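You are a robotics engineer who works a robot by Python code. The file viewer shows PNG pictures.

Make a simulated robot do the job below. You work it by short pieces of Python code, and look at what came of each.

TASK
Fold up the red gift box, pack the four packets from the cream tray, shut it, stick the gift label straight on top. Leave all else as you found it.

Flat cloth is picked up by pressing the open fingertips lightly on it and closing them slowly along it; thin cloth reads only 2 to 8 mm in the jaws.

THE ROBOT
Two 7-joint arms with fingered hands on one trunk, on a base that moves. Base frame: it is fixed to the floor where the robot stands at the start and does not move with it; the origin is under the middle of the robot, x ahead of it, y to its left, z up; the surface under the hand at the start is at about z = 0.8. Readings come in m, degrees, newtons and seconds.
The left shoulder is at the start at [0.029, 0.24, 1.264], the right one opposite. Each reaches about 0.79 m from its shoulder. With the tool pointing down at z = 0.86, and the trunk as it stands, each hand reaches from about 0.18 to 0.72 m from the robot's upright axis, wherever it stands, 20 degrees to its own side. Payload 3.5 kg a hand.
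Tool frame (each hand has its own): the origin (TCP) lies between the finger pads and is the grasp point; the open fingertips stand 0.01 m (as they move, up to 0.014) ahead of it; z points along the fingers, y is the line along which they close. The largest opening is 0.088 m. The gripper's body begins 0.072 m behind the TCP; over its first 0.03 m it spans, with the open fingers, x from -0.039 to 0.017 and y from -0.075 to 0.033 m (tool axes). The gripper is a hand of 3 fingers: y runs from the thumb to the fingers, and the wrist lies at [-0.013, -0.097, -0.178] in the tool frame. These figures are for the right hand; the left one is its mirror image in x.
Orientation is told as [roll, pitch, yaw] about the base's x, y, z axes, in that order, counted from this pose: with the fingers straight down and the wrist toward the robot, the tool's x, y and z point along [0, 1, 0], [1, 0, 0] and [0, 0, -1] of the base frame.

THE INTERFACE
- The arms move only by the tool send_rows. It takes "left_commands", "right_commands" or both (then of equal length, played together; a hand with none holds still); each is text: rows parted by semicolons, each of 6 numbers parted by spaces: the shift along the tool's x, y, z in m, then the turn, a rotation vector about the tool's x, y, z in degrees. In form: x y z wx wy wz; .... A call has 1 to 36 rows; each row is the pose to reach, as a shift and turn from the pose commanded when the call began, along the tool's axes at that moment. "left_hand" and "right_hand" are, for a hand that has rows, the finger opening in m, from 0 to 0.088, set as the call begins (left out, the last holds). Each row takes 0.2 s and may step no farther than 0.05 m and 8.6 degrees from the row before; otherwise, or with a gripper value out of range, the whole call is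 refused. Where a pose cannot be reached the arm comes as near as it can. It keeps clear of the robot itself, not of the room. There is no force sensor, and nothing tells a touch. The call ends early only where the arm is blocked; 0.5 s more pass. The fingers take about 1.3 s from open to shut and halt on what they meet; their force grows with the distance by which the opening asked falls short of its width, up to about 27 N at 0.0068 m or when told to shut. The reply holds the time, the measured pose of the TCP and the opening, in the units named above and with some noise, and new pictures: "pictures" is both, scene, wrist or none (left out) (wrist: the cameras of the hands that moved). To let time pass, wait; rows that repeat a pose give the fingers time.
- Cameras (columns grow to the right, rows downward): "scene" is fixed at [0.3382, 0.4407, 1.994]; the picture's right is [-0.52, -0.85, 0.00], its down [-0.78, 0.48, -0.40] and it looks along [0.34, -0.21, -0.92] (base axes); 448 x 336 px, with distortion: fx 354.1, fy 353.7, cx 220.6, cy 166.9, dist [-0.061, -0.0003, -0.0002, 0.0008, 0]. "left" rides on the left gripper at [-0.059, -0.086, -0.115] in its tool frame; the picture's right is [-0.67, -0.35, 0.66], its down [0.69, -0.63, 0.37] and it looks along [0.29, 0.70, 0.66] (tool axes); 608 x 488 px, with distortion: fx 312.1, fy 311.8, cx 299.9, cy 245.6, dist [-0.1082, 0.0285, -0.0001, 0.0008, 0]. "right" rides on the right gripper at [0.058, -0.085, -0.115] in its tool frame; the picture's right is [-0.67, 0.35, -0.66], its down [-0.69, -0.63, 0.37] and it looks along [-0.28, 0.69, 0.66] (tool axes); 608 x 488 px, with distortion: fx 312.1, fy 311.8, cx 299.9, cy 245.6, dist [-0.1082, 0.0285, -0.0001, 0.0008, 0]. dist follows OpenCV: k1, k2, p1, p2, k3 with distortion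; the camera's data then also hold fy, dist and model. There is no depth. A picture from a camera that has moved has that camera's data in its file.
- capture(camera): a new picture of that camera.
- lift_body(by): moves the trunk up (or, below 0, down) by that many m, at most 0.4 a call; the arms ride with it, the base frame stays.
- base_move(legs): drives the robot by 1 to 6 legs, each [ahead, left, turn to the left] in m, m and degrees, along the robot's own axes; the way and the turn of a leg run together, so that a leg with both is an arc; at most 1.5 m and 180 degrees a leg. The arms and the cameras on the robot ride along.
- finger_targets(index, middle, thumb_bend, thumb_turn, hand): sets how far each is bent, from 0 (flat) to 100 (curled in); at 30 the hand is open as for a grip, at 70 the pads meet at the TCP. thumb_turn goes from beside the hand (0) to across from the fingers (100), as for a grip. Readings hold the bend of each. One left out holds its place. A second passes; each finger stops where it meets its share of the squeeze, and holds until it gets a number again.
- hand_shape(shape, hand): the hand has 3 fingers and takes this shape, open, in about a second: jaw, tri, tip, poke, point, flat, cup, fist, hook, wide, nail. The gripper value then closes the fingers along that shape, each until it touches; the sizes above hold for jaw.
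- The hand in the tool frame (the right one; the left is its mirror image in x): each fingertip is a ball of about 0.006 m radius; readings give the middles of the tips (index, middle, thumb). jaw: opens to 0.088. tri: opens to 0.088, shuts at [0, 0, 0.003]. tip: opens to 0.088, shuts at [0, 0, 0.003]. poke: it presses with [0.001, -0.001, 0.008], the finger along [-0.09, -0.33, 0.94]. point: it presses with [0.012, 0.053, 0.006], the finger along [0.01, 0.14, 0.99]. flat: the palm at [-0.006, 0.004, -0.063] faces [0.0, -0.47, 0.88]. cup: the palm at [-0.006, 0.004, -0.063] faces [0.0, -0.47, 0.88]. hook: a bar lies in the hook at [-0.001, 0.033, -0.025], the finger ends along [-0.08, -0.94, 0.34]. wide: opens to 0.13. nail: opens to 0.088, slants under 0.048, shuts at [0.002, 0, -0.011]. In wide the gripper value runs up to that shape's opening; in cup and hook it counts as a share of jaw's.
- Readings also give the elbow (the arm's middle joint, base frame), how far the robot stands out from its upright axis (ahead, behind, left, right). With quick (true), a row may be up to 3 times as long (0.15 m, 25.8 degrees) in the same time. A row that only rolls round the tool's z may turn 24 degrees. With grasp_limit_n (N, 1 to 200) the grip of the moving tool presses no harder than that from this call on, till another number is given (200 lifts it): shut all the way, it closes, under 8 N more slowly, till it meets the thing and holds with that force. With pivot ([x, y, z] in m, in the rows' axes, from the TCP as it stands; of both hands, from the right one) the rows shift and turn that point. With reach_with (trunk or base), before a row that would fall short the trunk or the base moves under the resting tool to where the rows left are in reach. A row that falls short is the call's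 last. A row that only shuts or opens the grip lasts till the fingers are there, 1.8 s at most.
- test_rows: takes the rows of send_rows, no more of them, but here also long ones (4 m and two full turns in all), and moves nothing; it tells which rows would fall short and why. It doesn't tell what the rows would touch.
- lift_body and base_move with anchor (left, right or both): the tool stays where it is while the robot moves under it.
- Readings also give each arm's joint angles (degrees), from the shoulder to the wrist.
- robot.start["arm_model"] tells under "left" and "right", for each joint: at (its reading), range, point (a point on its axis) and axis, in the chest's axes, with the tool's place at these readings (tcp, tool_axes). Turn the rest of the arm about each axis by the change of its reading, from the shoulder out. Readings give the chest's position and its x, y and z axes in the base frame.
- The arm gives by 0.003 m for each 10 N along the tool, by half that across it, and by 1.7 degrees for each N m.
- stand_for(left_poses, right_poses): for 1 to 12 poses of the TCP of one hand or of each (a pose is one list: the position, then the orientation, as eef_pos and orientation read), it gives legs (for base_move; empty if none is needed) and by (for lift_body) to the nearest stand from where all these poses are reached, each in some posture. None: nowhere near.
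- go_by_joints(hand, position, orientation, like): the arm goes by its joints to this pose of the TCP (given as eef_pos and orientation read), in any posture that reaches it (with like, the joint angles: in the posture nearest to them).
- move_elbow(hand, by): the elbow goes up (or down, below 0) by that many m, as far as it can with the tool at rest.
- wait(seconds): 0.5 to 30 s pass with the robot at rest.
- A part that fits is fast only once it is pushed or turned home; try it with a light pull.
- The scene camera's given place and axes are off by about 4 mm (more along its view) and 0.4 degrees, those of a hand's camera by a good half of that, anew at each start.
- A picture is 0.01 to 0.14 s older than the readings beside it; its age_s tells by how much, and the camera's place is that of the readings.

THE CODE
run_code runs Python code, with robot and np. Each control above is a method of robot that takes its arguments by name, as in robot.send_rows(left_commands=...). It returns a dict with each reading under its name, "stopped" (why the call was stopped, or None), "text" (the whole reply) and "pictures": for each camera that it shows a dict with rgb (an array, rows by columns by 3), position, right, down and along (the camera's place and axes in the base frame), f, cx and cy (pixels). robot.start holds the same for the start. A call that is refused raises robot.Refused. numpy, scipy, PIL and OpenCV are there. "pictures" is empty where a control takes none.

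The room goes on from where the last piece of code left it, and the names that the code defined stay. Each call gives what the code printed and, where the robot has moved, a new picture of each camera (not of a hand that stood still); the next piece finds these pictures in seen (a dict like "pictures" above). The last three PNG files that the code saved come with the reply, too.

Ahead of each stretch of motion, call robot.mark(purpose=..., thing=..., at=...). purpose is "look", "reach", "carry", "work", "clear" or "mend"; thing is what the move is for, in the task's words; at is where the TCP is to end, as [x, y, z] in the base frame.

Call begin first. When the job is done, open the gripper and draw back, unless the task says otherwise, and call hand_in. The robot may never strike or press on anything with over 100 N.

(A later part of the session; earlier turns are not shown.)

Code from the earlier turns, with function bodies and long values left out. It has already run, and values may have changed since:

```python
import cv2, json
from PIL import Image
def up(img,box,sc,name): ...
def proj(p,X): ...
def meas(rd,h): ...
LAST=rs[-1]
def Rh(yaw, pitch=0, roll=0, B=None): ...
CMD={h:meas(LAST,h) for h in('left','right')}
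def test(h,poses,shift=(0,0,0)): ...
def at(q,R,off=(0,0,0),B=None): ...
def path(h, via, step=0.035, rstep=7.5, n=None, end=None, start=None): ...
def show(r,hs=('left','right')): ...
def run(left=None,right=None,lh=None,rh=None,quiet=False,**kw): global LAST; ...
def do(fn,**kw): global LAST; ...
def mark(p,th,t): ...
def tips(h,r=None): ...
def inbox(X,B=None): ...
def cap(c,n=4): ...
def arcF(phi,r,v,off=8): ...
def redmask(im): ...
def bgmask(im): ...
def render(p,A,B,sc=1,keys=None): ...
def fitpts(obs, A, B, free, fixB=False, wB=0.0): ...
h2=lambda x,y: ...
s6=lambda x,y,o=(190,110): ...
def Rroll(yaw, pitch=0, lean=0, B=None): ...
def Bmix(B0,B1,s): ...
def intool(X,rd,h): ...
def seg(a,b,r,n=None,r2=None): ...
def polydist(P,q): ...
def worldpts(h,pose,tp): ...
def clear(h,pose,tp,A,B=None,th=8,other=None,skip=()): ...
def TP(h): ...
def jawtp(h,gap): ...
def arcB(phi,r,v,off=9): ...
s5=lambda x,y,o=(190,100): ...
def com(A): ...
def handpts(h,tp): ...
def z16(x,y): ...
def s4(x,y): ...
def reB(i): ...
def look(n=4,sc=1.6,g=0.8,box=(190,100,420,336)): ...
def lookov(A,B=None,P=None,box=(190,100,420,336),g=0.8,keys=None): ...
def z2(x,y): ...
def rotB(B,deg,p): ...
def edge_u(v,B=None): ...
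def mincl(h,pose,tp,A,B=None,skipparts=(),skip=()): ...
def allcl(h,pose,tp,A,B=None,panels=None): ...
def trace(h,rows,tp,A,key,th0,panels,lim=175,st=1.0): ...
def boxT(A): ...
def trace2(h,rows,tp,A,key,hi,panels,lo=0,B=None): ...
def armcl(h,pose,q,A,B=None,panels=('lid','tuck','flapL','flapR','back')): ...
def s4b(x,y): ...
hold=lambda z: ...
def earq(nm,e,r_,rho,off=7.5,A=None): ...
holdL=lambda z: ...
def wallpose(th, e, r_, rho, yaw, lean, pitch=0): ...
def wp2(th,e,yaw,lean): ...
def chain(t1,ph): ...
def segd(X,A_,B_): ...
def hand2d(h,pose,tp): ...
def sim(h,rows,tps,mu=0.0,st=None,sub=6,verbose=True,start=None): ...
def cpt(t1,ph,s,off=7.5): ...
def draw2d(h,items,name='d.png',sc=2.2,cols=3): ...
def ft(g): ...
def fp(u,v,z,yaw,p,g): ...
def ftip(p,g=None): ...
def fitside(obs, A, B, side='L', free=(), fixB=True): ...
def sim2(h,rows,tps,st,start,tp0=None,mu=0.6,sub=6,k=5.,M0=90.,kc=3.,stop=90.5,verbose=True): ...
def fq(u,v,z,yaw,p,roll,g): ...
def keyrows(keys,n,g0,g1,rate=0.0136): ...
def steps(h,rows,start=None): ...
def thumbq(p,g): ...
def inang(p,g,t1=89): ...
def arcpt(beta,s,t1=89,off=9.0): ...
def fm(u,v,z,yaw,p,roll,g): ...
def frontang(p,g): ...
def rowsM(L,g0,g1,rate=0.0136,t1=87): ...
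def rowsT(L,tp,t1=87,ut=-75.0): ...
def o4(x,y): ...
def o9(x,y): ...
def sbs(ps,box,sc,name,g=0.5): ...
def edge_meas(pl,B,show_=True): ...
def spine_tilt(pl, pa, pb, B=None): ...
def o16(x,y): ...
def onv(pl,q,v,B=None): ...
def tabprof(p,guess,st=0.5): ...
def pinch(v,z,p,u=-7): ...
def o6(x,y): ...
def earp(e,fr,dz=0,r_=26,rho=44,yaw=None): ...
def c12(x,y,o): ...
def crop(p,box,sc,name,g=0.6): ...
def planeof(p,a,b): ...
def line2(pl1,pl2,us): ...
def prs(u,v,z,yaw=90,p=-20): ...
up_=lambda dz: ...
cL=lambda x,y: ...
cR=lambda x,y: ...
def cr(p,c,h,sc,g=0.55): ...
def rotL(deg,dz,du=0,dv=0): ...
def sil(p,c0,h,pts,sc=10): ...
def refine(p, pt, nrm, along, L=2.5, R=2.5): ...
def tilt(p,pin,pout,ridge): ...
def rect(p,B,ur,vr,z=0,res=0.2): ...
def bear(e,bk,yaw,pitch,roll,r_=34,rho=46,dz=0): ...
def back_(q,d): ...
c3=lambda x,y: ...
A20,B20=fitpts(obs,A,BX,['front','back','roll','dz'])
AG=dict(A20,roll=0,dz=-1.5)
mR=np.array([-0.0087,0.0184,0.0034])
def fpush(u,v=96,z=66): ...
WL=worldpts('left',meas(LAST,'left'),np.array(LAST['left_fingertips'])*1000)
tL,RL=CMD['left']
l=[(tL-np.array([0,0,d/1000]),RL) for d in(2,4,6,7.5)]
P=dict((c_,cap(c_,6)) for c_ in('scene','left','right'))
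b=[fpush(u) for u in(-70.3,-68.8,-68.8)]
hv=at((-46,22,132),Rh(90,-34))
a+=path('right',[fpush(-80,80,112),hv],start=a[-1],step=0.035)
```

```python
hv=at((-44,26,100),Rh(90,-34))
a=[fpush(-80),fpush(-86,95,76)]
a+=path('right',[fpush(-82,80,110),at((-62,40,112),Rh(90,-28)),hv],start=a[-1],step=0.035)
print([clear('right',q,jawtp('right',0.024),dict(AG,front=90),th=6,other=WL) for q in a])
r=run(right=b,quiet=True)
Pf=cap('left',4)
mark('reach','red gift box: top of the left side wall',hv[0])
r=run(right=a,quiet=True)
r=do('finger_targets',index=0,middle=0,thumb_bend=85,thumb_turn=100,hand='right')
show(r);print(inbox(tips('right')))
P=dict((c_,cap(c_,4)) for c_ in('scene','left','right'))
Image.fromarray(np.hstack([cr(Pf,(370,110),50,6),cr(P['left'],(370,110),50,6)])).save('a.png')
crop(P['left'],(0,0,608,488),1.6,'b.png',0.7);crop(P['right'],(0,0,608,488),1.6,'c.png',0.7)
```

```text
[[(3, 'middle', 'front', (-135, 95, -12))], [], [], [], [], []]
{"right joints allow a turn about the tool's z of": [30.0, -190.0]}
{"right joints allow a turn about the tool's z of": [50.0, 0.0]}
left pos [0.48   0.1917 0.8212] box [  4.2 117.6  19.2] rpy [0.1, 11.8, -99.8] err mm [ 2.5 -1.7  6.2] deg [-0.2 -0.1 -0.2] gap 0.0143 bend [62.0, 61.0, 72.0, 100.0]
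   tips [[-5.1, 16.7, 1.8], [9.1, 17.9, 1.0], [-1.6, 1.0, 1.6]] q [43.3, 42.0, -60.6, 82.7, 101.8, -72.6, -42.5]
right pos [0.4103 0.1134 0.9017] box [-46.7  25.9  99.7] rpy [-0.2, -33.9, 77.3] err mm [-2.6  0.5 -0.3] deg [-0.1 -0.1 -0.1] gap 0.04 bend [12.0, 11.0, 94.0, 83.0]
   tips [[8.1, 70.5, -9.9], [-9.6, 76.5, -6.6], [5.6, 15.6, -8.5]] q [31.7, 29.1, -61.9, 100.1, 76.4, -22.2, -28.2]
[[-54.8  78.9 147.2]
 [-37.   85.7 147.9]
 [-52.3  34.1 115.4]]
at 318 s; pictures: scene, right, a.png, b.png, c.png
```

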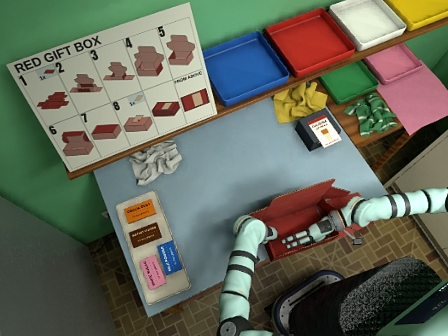

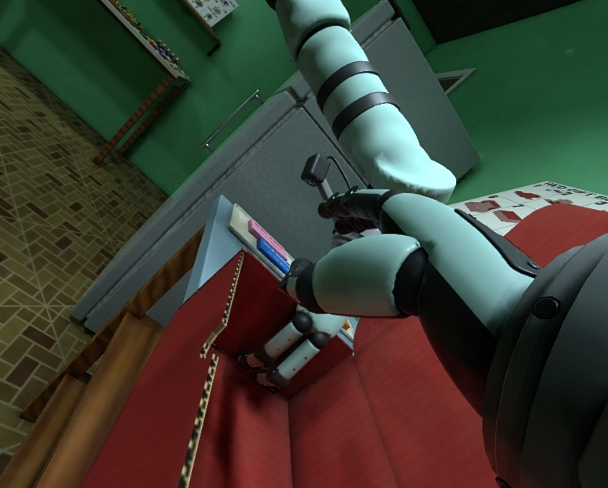

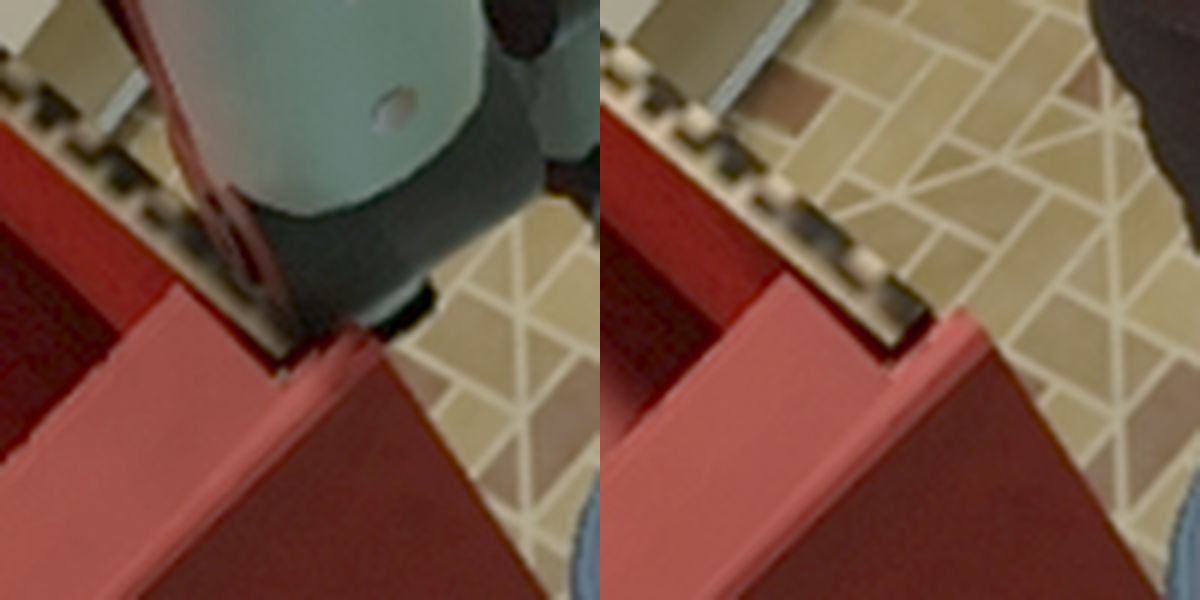

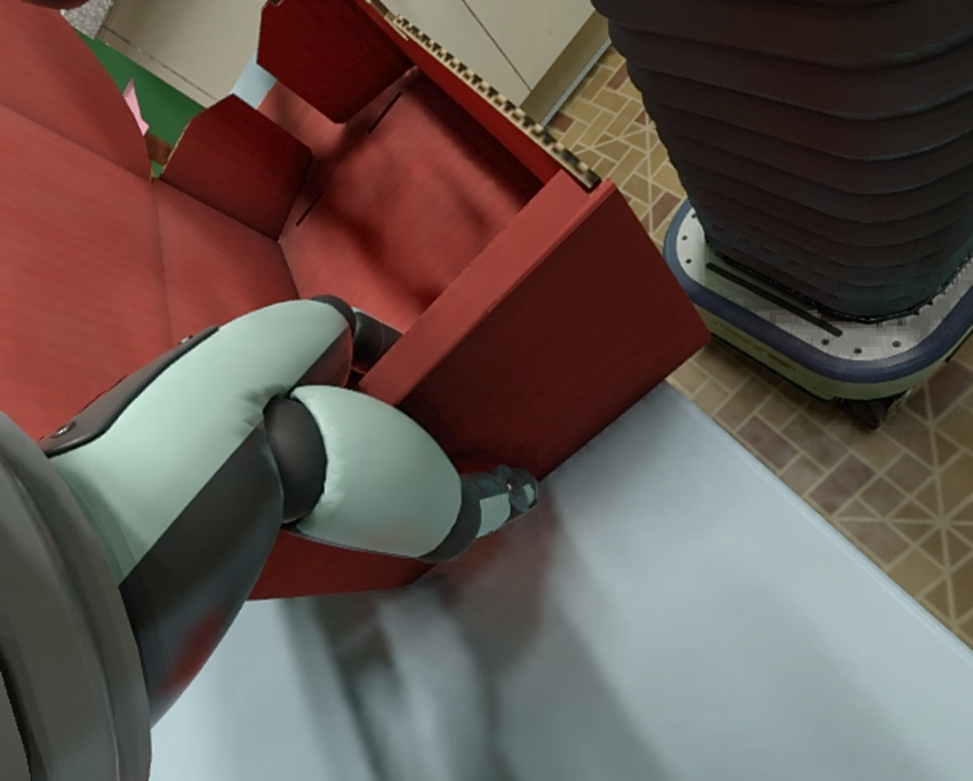

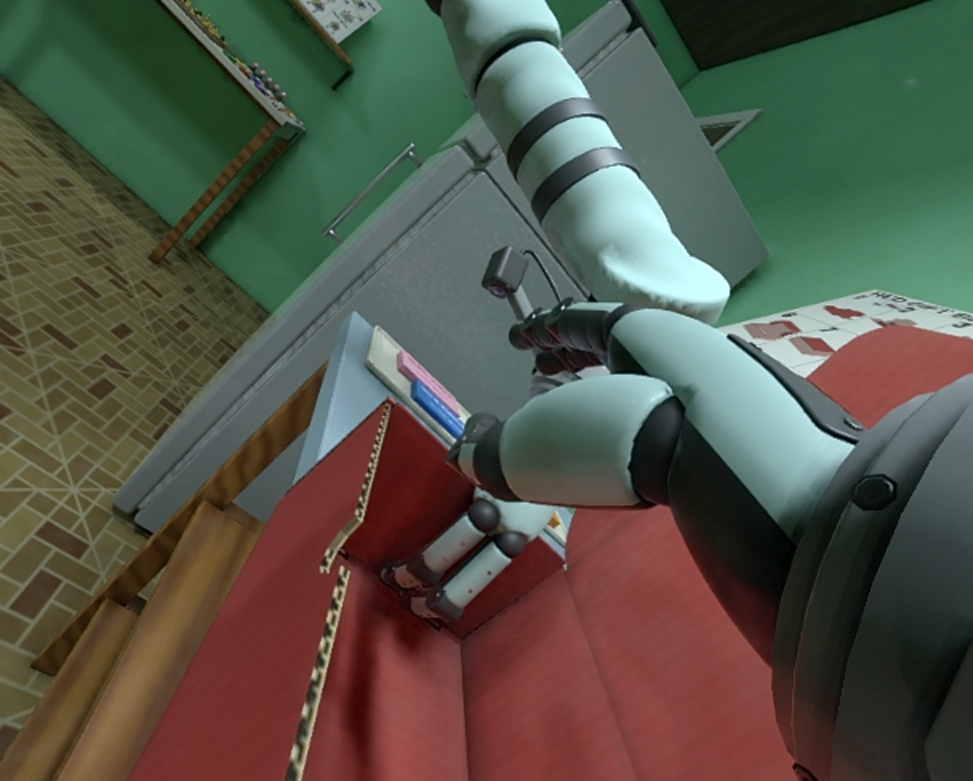

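```python
P=dict((c_,cap(c_,6)) for c_ in('scene','left','right'))
t,R=meas(LAST,'right')
im=cr(P['right'],(350,225),60,8,0.6).copy()
for X,col in(((8.1,70.5,-9.9),(255,255,0)),((-9.6,76.5,-6.6),(255,255,0)),((9,82,-19),(0,255,255)),((-10,89,-16),(0,255,255)),((5.6,15.6,-8.5),(255,0,255))):
    q=(np.array(proj(P['right'],t+R@np.array(X)/1000))-[290,165]+0.5)*8
    cv2.circle(im,tuple(int(v) for v in q),int(6/0.62*8),col,1)
Image.fromarray(im).save('a.png')
up(P['scene']['rgb'],(250,190,380,270),8,'s.png')
```

```text
at 318 s; pictures: a.png, s.png
```

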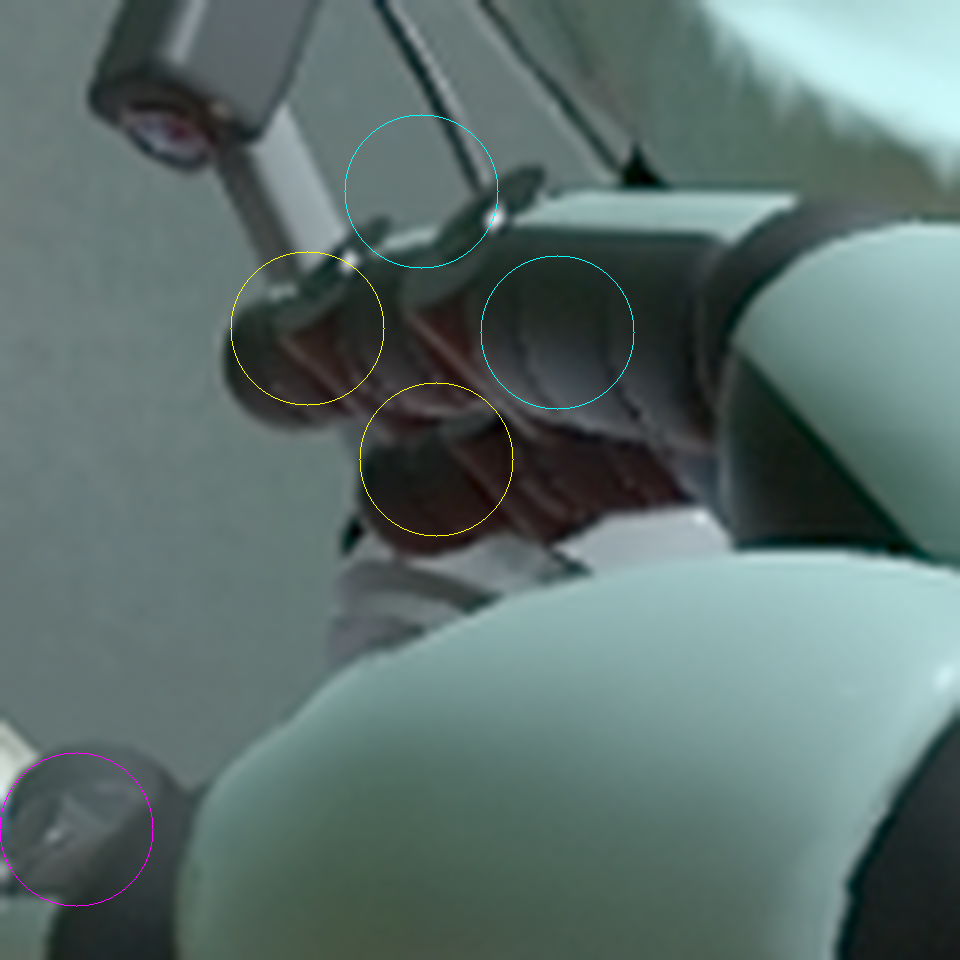

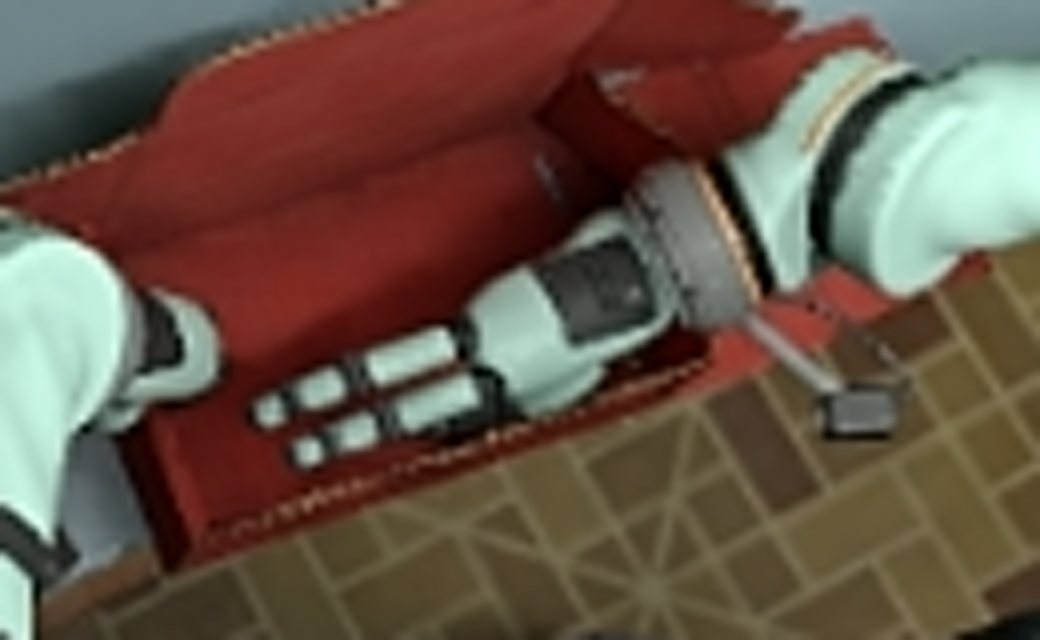

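```python
print([(j['at'],j['range']) for j in robot.start['arm_model']['right']['joints']] if 'joints' in robot.start['arm_model']['right'] else robot.start['arm_model']['right'])
hk=np.array([-0.001,0.035,-0.005])
def hp(u,v,z,yaw,p,roll=0): return at((u,v,z),Rh(yaw,p,roll),hk)
for yaw in(90,75):
  for p in(0,5,10,15):
    for roll in(0,-10):
        q=hp(-42,106,66,yaw,p,roll)
        print(yaw,p,roll,test('right',[q]),[c_ for c_ in clear('right',hp(-42,106,78,yaw,p,roll),jawtp('right',0.04),AG,th=14,other=WL,skip=('inL','outL','spL','efL','front'))])
```

```text
{'at': [25.68, 14.2, 5.4, 109.19, 51.19, -117.46, 45.56], 'range': [[-66.0, 170.0], [-23.0, 147.0], [-147.0, 147.0], [2.0, 144.0], [-164.0, 164.0], [-164.0, 164.0], [-172.0, 172.0]], 'point': [[0.0376, -0.1722, 0.0012], [0.0462, -0.239, 0.0032], [0.0855, -0.2586, -0.0758], [0.203, -0.3032, -0.2475], [0.2879, -0.2991, -0.2031], [0.4251, -0.2785, -0.0669], [0.46, -0.2785, -0.1095]], 'axis': [[-0.0006, -0.9552, 0.2961], [-0.9005, -0.1283, -0.4156], [0.4344, -0.2167, -0.8743], [-0.0627, -0.9755, 0.2107], [0.7058, 0.1059, 0.7004], [0.7952, -0.6064, 0.0045], [0.633, -0.0006, -0.7742]], 'slides': [False, False, False, False, False, False, False], 'tcp': [0.529, -0.266, -0.2408], 'tool_axes': [[0.0002, 1.0, -0.0006], [0.9992, -0.0002, 0.0396], [0.0396, -0.0006, -0.9992]]}
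90 0 0 ['every row is in reach'] [(9, 'middle', 'other thumb'), (14, 'middle', 'other palm'), (19, 'middle', 'other index'), (19, 'palm', 'other wrist')]
90 0 -10 ['every row is in reach'] [(13, 'middle', 'other thumb'), (16, 'middle', 'other palm'), (18, 'middle', 'other index')]
90 5 0 ['every row is in reach'] [(9, 'middle', 'other thumb'), (14, 'middle', 'other palm'), (14, 'palm', 'other wrist'), (18, 'middle', 'other wrist'), (19, 'middle', 'other index')]
90 5 -10 ['every row is in reach'] [(12, 'middle', 'other thumb'), (15, 'middle', 'other palm'), (17, 'middle', 'other index')]
90 10 0 ['every row is in reach'] [(9, 'middle', 'other thumb'), (11, 'palm', 'other wrist'), (14, 'middle', 'other palm'), (14, 'middle', 'other wrist'), (18, 'middle', 'other index')]
90 10 -10 ['every row is in reach'] [(12, 'middle', 'other thumb'), (15, 'middle', 'other palm'), (17, 'middle', 'other index'), (18, 'palm', 'other wrist')]
90 15 0 ['every row is in reach'] [(7, 'palm', 'other wrist'), (8, 'middle', 'other thumb'), (10, 'middle', 'other wrist'), (14, 'middle', 'other palm'), (18, 'middle', 'other index')]
90 15 -10 ['every row is in reach'] [(12, 'middle', 'other thumb'), (14, 'middle', 'other palm'), (14, 'palm', 'other wrist'), (17, 'middle', 'other index'), (18, 'middle', 'other wrist')]
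75 0 0 ['every row is in reach'] [(8, 'middle', 'other thumb'), (12, 'middle', 'other palm')]
75 0 -10 ['every row is in reach'] [(11, 'middle', 'other thumb'), (15, 'middle', 'other palm'), (19, 'middle', 'other index')]
75 5 0 ['every row is in reach'] [(7, 'middle', 'other thumb'), (11, 'middle', 'other palm'), (18, 'palm', 'other wrist'), (20, 'middle', 'other wrist')]
75 5 -10 ['every row is in reach'] [(10, 'middle', 'other thumb'), (15, 'middle', 'other palm'), (19, 'middle', 'other index')]
75 10 0 ['every row is in reach'] [(6, 'middle', 'other thumb'), (11, 'middle', 'other palm'), (13, 'palm', 'other wrist'), (16, 'middle', 'other wrist')]
75 10 -10 ['every row is in reach'] [(9, 'middle', 'other thumb'), (15, 'middle', 'other palm'), (18, 'palm', 'other wrist'), (19, 'middle', 'other index'), (20, 'middle', 'other wrist')]
75 15 0 ['every row is in reach'] [(5, 'middle', 'other thumb'), (9, 'palm', 'other wrist'), (11, 'middle', 'other palm'), (11, 'middle', 'other wrist')]
75 15 -10 ['every row is in reach'] [(8, 'middle', 'other thumb'), (13, 'palm', 'other wrist'), (16, 'middle', 'other palm'), (16, 'middle', 'other wrist'), (19, 'middle', 'other index')]
at 318 s; pictures: scene
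```

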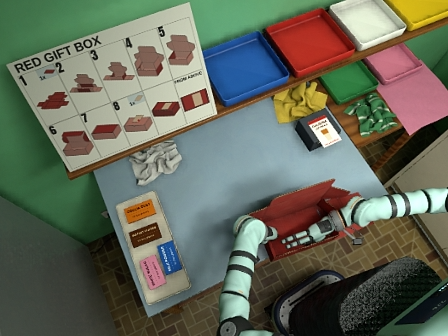

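```python
mark('reach','red gift box: top of the left side wall',hp(-42,106,88,90,9)[0])
r=do('hand_shape',shape='hook',hand='right')
print(r['right_fingertips'],r['right_bend'],r['right_finger_gap'])
tp=np.array(r['right_fingertips'])*1000
```

```text
[[0.0072, 0.0278, -0.0141], [-0.0092, 0.0316, -0.0081], [0.0396, 0.0415, -0.0347]] [58.0, 51.0, 76.0, 17.0] 0.04
at 320 s; pictures: scene
```

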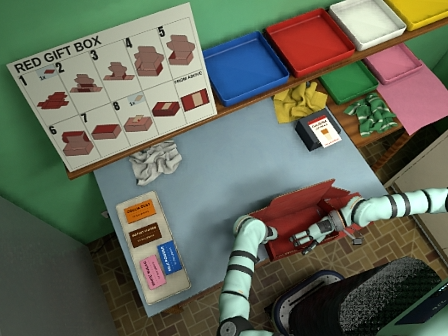

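```python
hk=np.array([-0.0092,0.037,-0.0033])
def hp(u,v,z,yaw=90,p=6,roll=-17): return at((u,v,z),Rh(yaw,p,roll),hk)
q=hp(-35,106.5,88.5)
print(inbox(q[0]+tp@q[1].T/1000))
a=path('right',[hp(-38,92,112,90,-10,-10),q],step=0.03,end=0.008)
for x in a: print(inbox(x[0]),inbox(x[0]+tp@x[1].T/1000)[:,2],clear('right',x,np.array([tp[0],tp[1],[0,-7,-30]]),AG,th=6,other=WL))
print(test('right',a))
r=run(right=a)
print(inbox(tips('right')))
P=dict((c_,cap(c_,6)) for c_ in('scene','left','right'))
crop(P['left'],(150,0,450,280),3.5,'a.png',0.6);crop(P['right'],(200,150,450,400),4,'b.png',0.5)
```

```text
[[-53.8  97.9  95. ]
 [-36.4 101.6  93.6]
 [-90.8 112.6 103.7]]
[-45.6  36.  100.5] [125.4 122.6 148.6] []
[-46.4  44.9 100.7] [122.9 120.2 144. ] []
[-46.6  52.7 100.8] [119.9 117.4 138.4] []
[-46.2  59.1 100.1] [115.8 113.6 131.2] []
[-44.9  64.7  94.4] [106.4 104.7 118.6] []
[-42.8  69.1  86.6] [ 95.   93.6 103.7] [(6, 'middle', 'inL', (-36, 185, -6)), (6, 'middle', 'spL', (-36, 209, -9))]
['every row is in reach']
{"right joints allow a turn about the tool's z of": [40.0, -90.0]}
right pos [0.4239 0.1562 0.8877] box [-42.8  70.7  85.7] rpy [-17.2, 5.9, 77.0] err mm [ 0.4  1.5 -0.9] deg [ 0.1 -0.2 -0.3] gap 0.04 bend [59.0, 52.0, 77.0, 14.0]
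   tips [[7.2, 27.8, -14.1], [-9.0, 31.0, -7.9], [41.3, 40.4, -34.7]] q [41.7, 5.2, -61.8, 92.7, 46.7, -83.0, 19.1]
[[-53.6  99.5  94.1]
 [-36.3 102.5  92.7]
 [-92.2 113.3 102.4]]
at 321 s; pictures: scene, right, a.png, b.png
```

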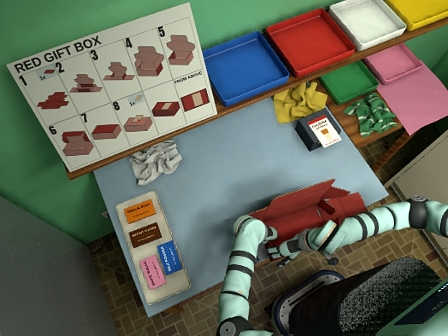

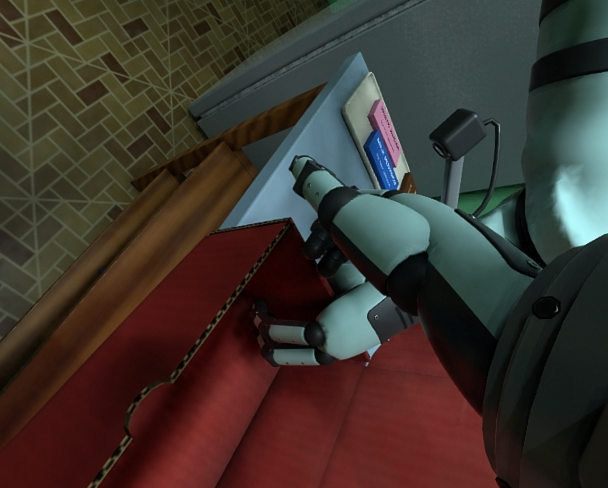

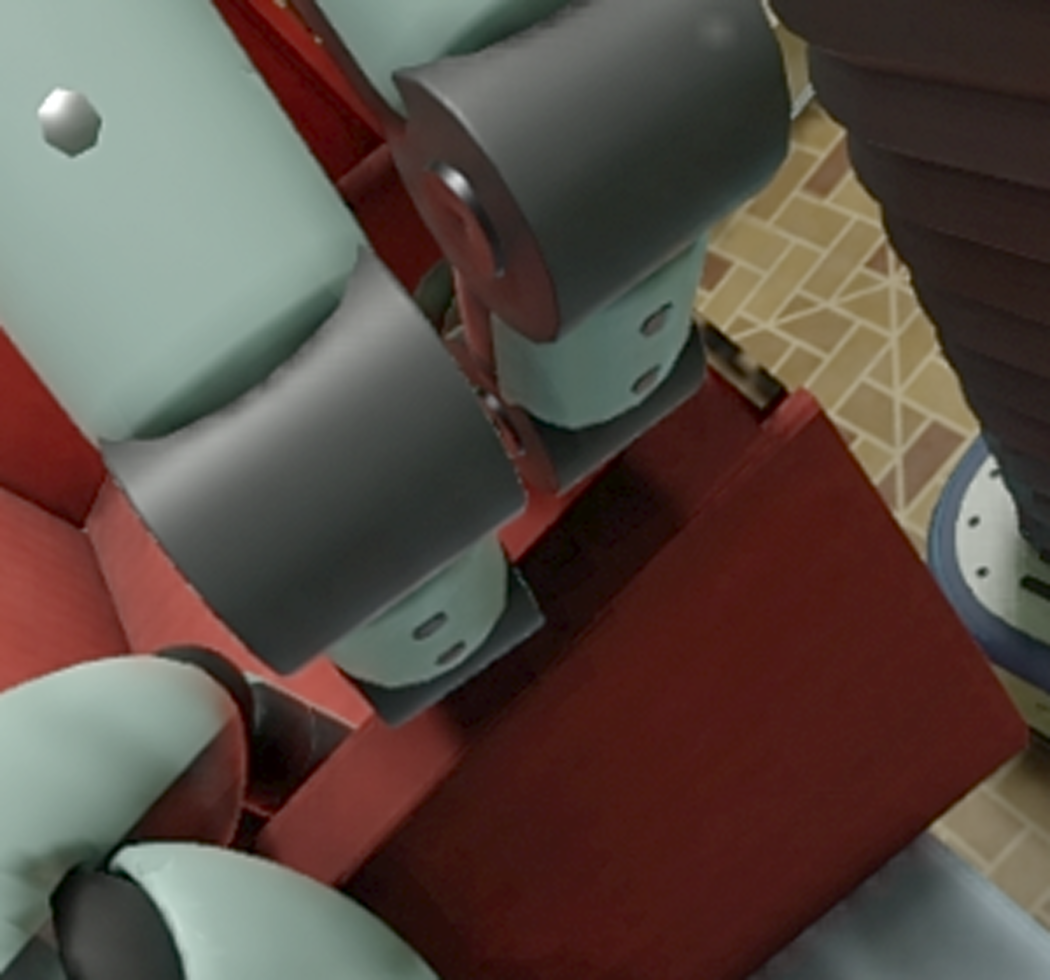

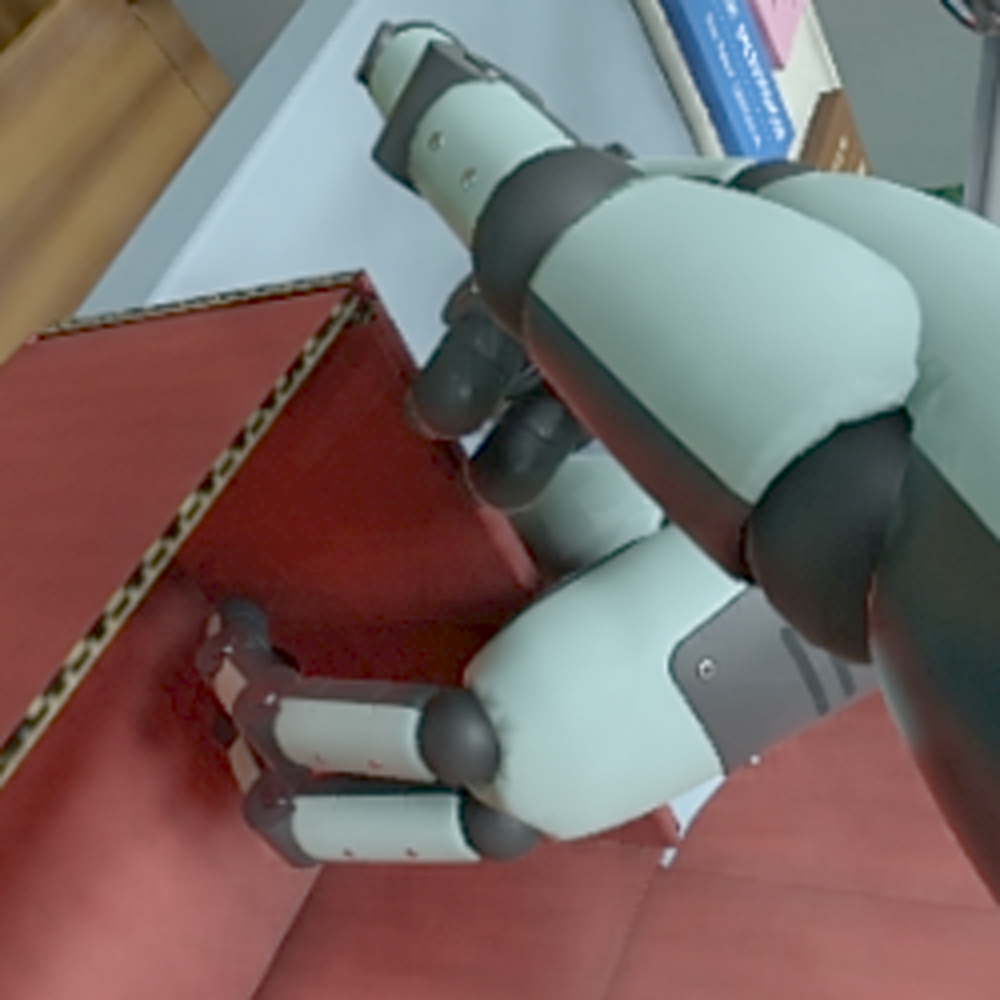

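```python
cL=lambda x,y:((x+0.5)/3.5-0.5+150,(y+0.5)/3.5-0.5)
cR=lambda x,y:((x+0.5)/4-0.5+200,(y+0.5)/4-0.5+150)
print(line2(planeof(P['left'],cL(620,457),cL(258,822)),planeof(P['right'],cR(378,305),cR(678,843)),[-60,-40,0,40]))
t,R=meas(LAST,'right');tp=np.array(LAST['right_fingertips'])*1000
im=np.array(Image.open('a.png'));im2=np.array(Image.open('b.png'))
for i in(0,1):
    for L_,col in((0,(255,255,0)),(13,(0,255,255))):
        X=t+R@(tp[i]-L_*np.array([-0.08,-0.94,0.34]))/1000
        for img,p_,o,sc in((im,P['left'],(150,0),3.5),(im2,P['right'],(200,150),4)):
            c_=np.array(proj(p_,X));e=np.array(proj(p_,X+0.0065*np.array(p_['right'])))
            cv2.circle(img,tuple(int(v) for v in (c_-o+0.5)*sc),int(np.linalg.norm(e-c_)*sc),col,1)
Image.fromarray(im).save('a.png');Image.fromarray(im2).save('b.png')
```

```text
[[-60.  107.8  81.4]
 [-40.  107.1  81.6]
 [ -0.  105.7  81.9]
 [ 40.  104.3  82.3]]
at 321 s; pictures: a.png, b.png
```

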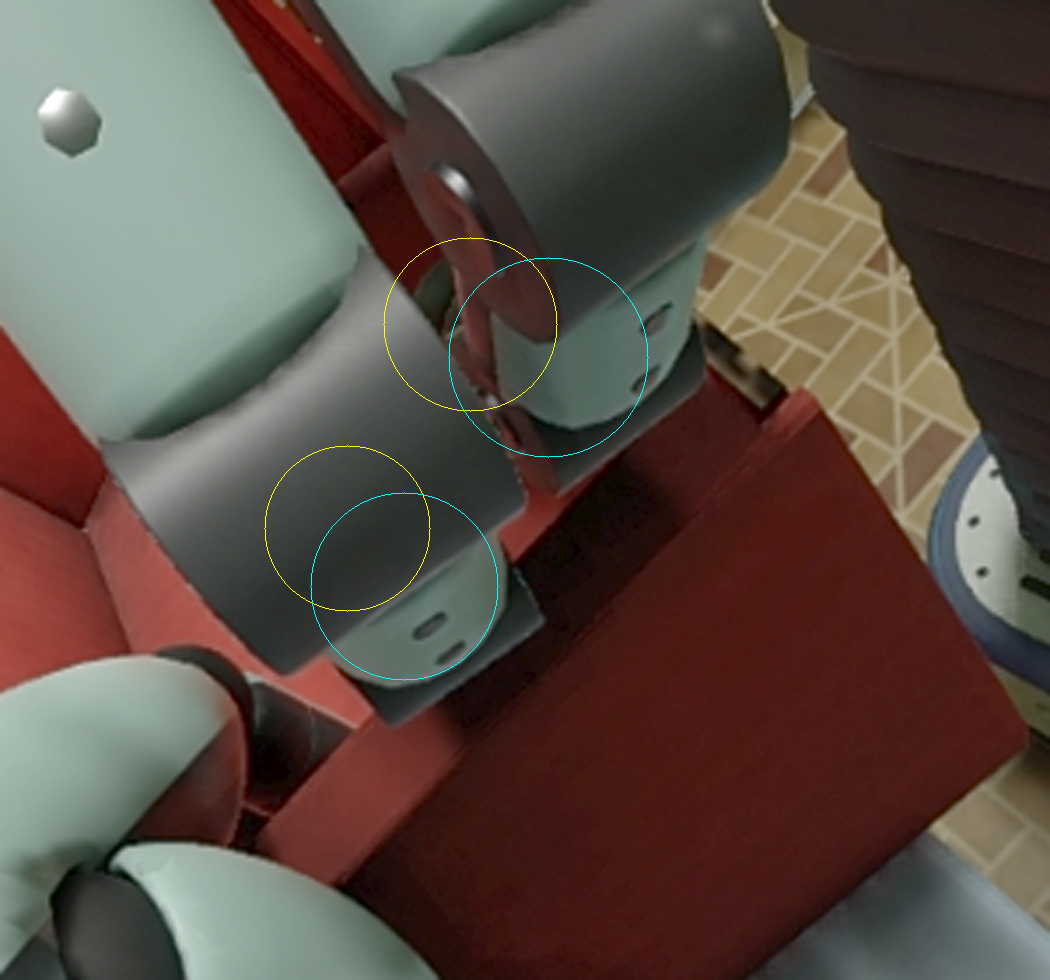

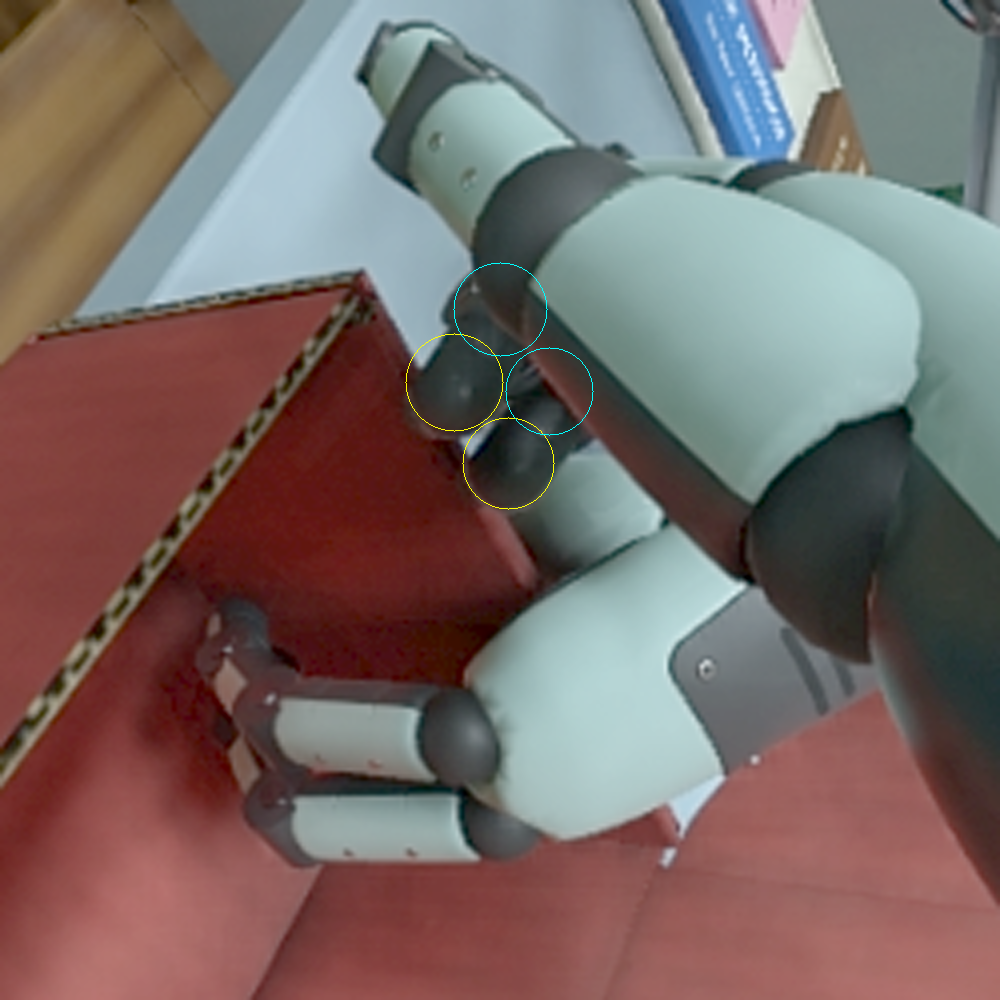

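```python
c=[hp(-35,105.5,z) for z in(83,79,75,71.5,69)]
mark('work','red gift box: press left side wall top down',c[-1][0])
P0=P
r=run(right=c)
show(r,['left']);print(inbox(tips('right')))
P=dict((c_,cap(c_,6)) for c_ in('scene','left','right'))
crop(P['left'],(150,0,450,280),3.5,'a.png',0.6);crop(P['right'],(200,150,450,400),4,'b.png',0.5)
```

```text
{"right joints allow a turn about the tool's z of": [40.0, -90.0]}
right pos [0.4218 0.1571 0.8767] box [-45.   71.1  74.7] rpy [-17.2, 4.2, 77.1] err mm [-1.5  3.4  7.6] deg [ 1.7 -0.6 -0.2] gap 0.0385 bend [61.0, 55.0, 77.0, 14.0]
   tips [[7.3, 26.7, -15.6], [-10.4, 30.1, -10.0], [41.3, 40.4, -34.7]] q [40.4, 5.8, -62.7, 91.9, 44.1, -78.6, 17.7]
left pos [0.4796 0.192  0.8188] box [  3.7 117.8  16.8] rpy [0.3, 11.9, -99.8] err mm [ 2.1 -1.4  3.8] deg [-0.1 -0.3 -0.2] gap 0.0144 bend [62.0, 61.0, 71.0, 100.0]
   tips [[-5.1, 16.7, 1.8], [9.1, 17.9, 1.0], [-1.6, 1.0, 1.6]] q [43.3, 41.8, -60.6, 82.2, 101.8, -72.6, -42.8]
[[-56.5  98.7  85.5]
 [-37.9 102.   85.1]
 [-94.6 113.1  92.6]]
at 323 s; pictures: scene, right, a.png, b.png
```

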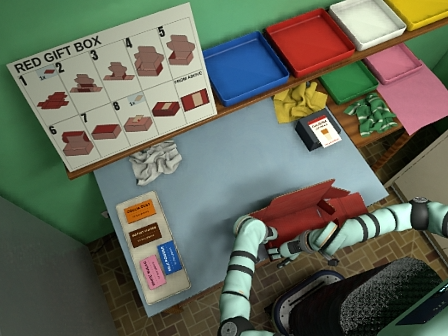

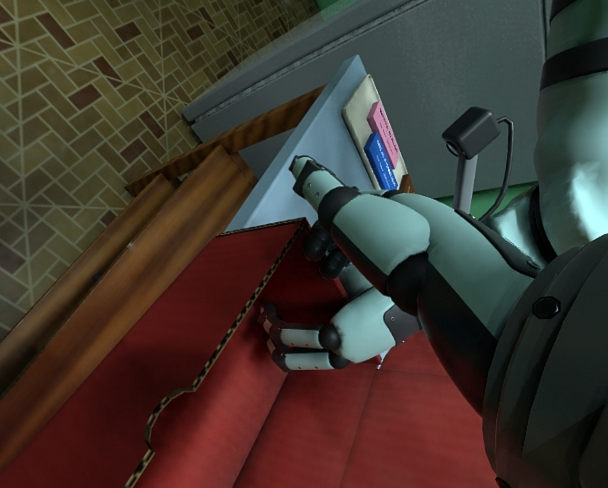

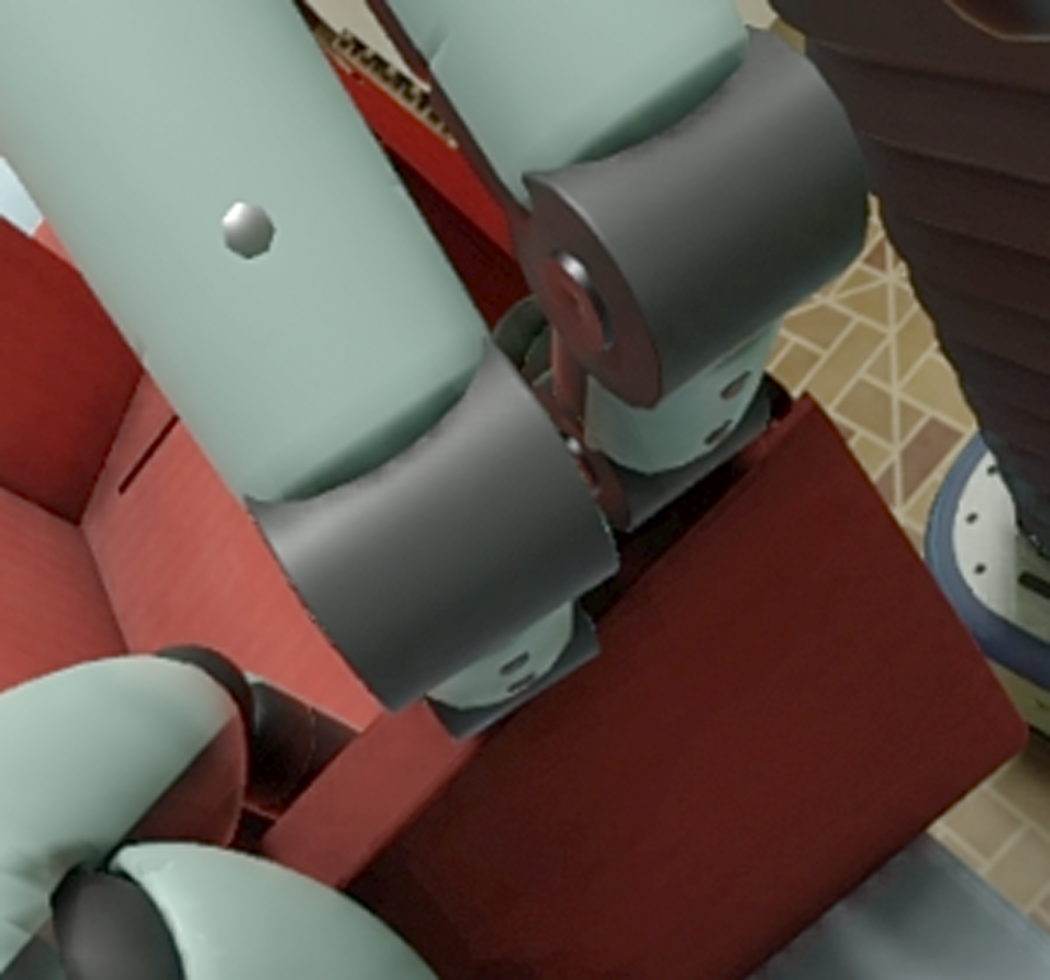

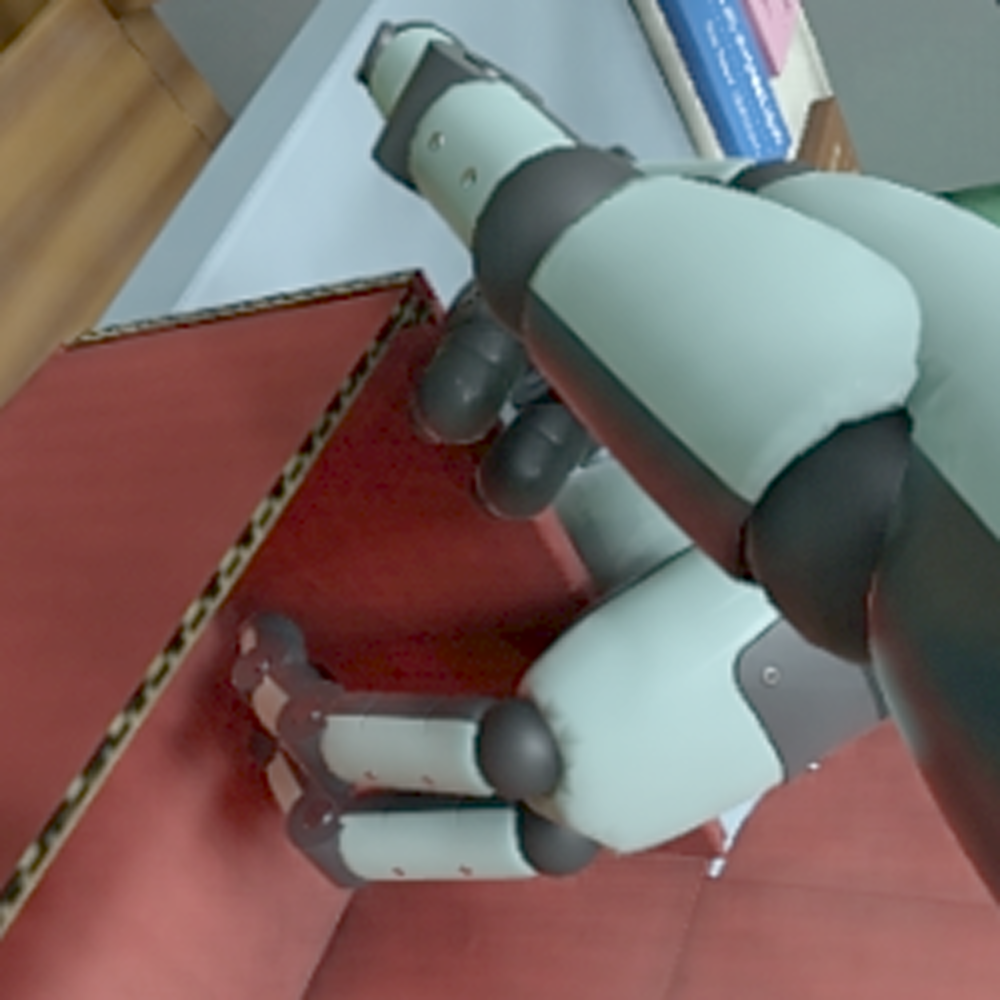

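```python
c=[hp(-34.5,v,z,p=p) for v,z,p in((105.2,65.5,4.7),(104.9,62,3.4),(104.6,59,2.2),(104.3,56.5,1),(104.3,56.5,1))]
mark('work','red gift box: press left side wall top down',c[-1][0])
P1=P
r=run(right=c)
show(r,['left']);print(inbox(tips('right')))
P=dict((c_,cap(c_,6)) for c_ in('scene','left','right'))
crop(P['left'],(150,0,450,280),3.5,'a.png',0.6);crop(P['right'],(200,150,450,400),4,'b.png',0.5)
Image.fromarray(np.hstack([cr(p_['left'],(245,232),30,7) for p_ in(P0,P1,P)])).save('c.png')
```

```text
{"right joints allow a turn about the tool's z of": [40.0, -90.0]}
right pos [0.4211 0.1556 0.8705] box [-45.4  69.5  68.5] rpy [-17.8, -2.6, 77.2] err mm [-2.5  2.9 17.2] deg [ 3.3 -1.6 -0.1] gap 0.0398 bend [58.0, 52.0, 77.0, 14.0]
   tips [[6.3, 28.4, -13.0], [-9.4, 32.2, -10.0], [41.3, 40.4, -34.7]] q [37.1, 8.7, -63.3, 93.7, 37.9, -68.0, 15.1]
left pos [0.4801 0.1922 0.8189] box [  4.2 118.1  16.9] rpy [0.3, 12.0, -99.8] err mm [ 2.6 -1.2  3.9] deg [-0.  -0.3 -0.2] gap 0.0143 bend [61.0, 60.0, 72.0, 100.0]
   tips [[-5.1, 16.7, 1.8], [8.8, 18.7, 1.7], [-1.0, 1.5, 0.2]] q [43.2, 41.7, -60.6, 81.8, 101.8, -72.5, -43.2]
[[-55.3  97.4  80.2]
 [-39.4 101.1  82.3]
 [-95.2 109.   90.7]]
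at 324 s; pictures: scene, right, a.png, b.png, c.png
```

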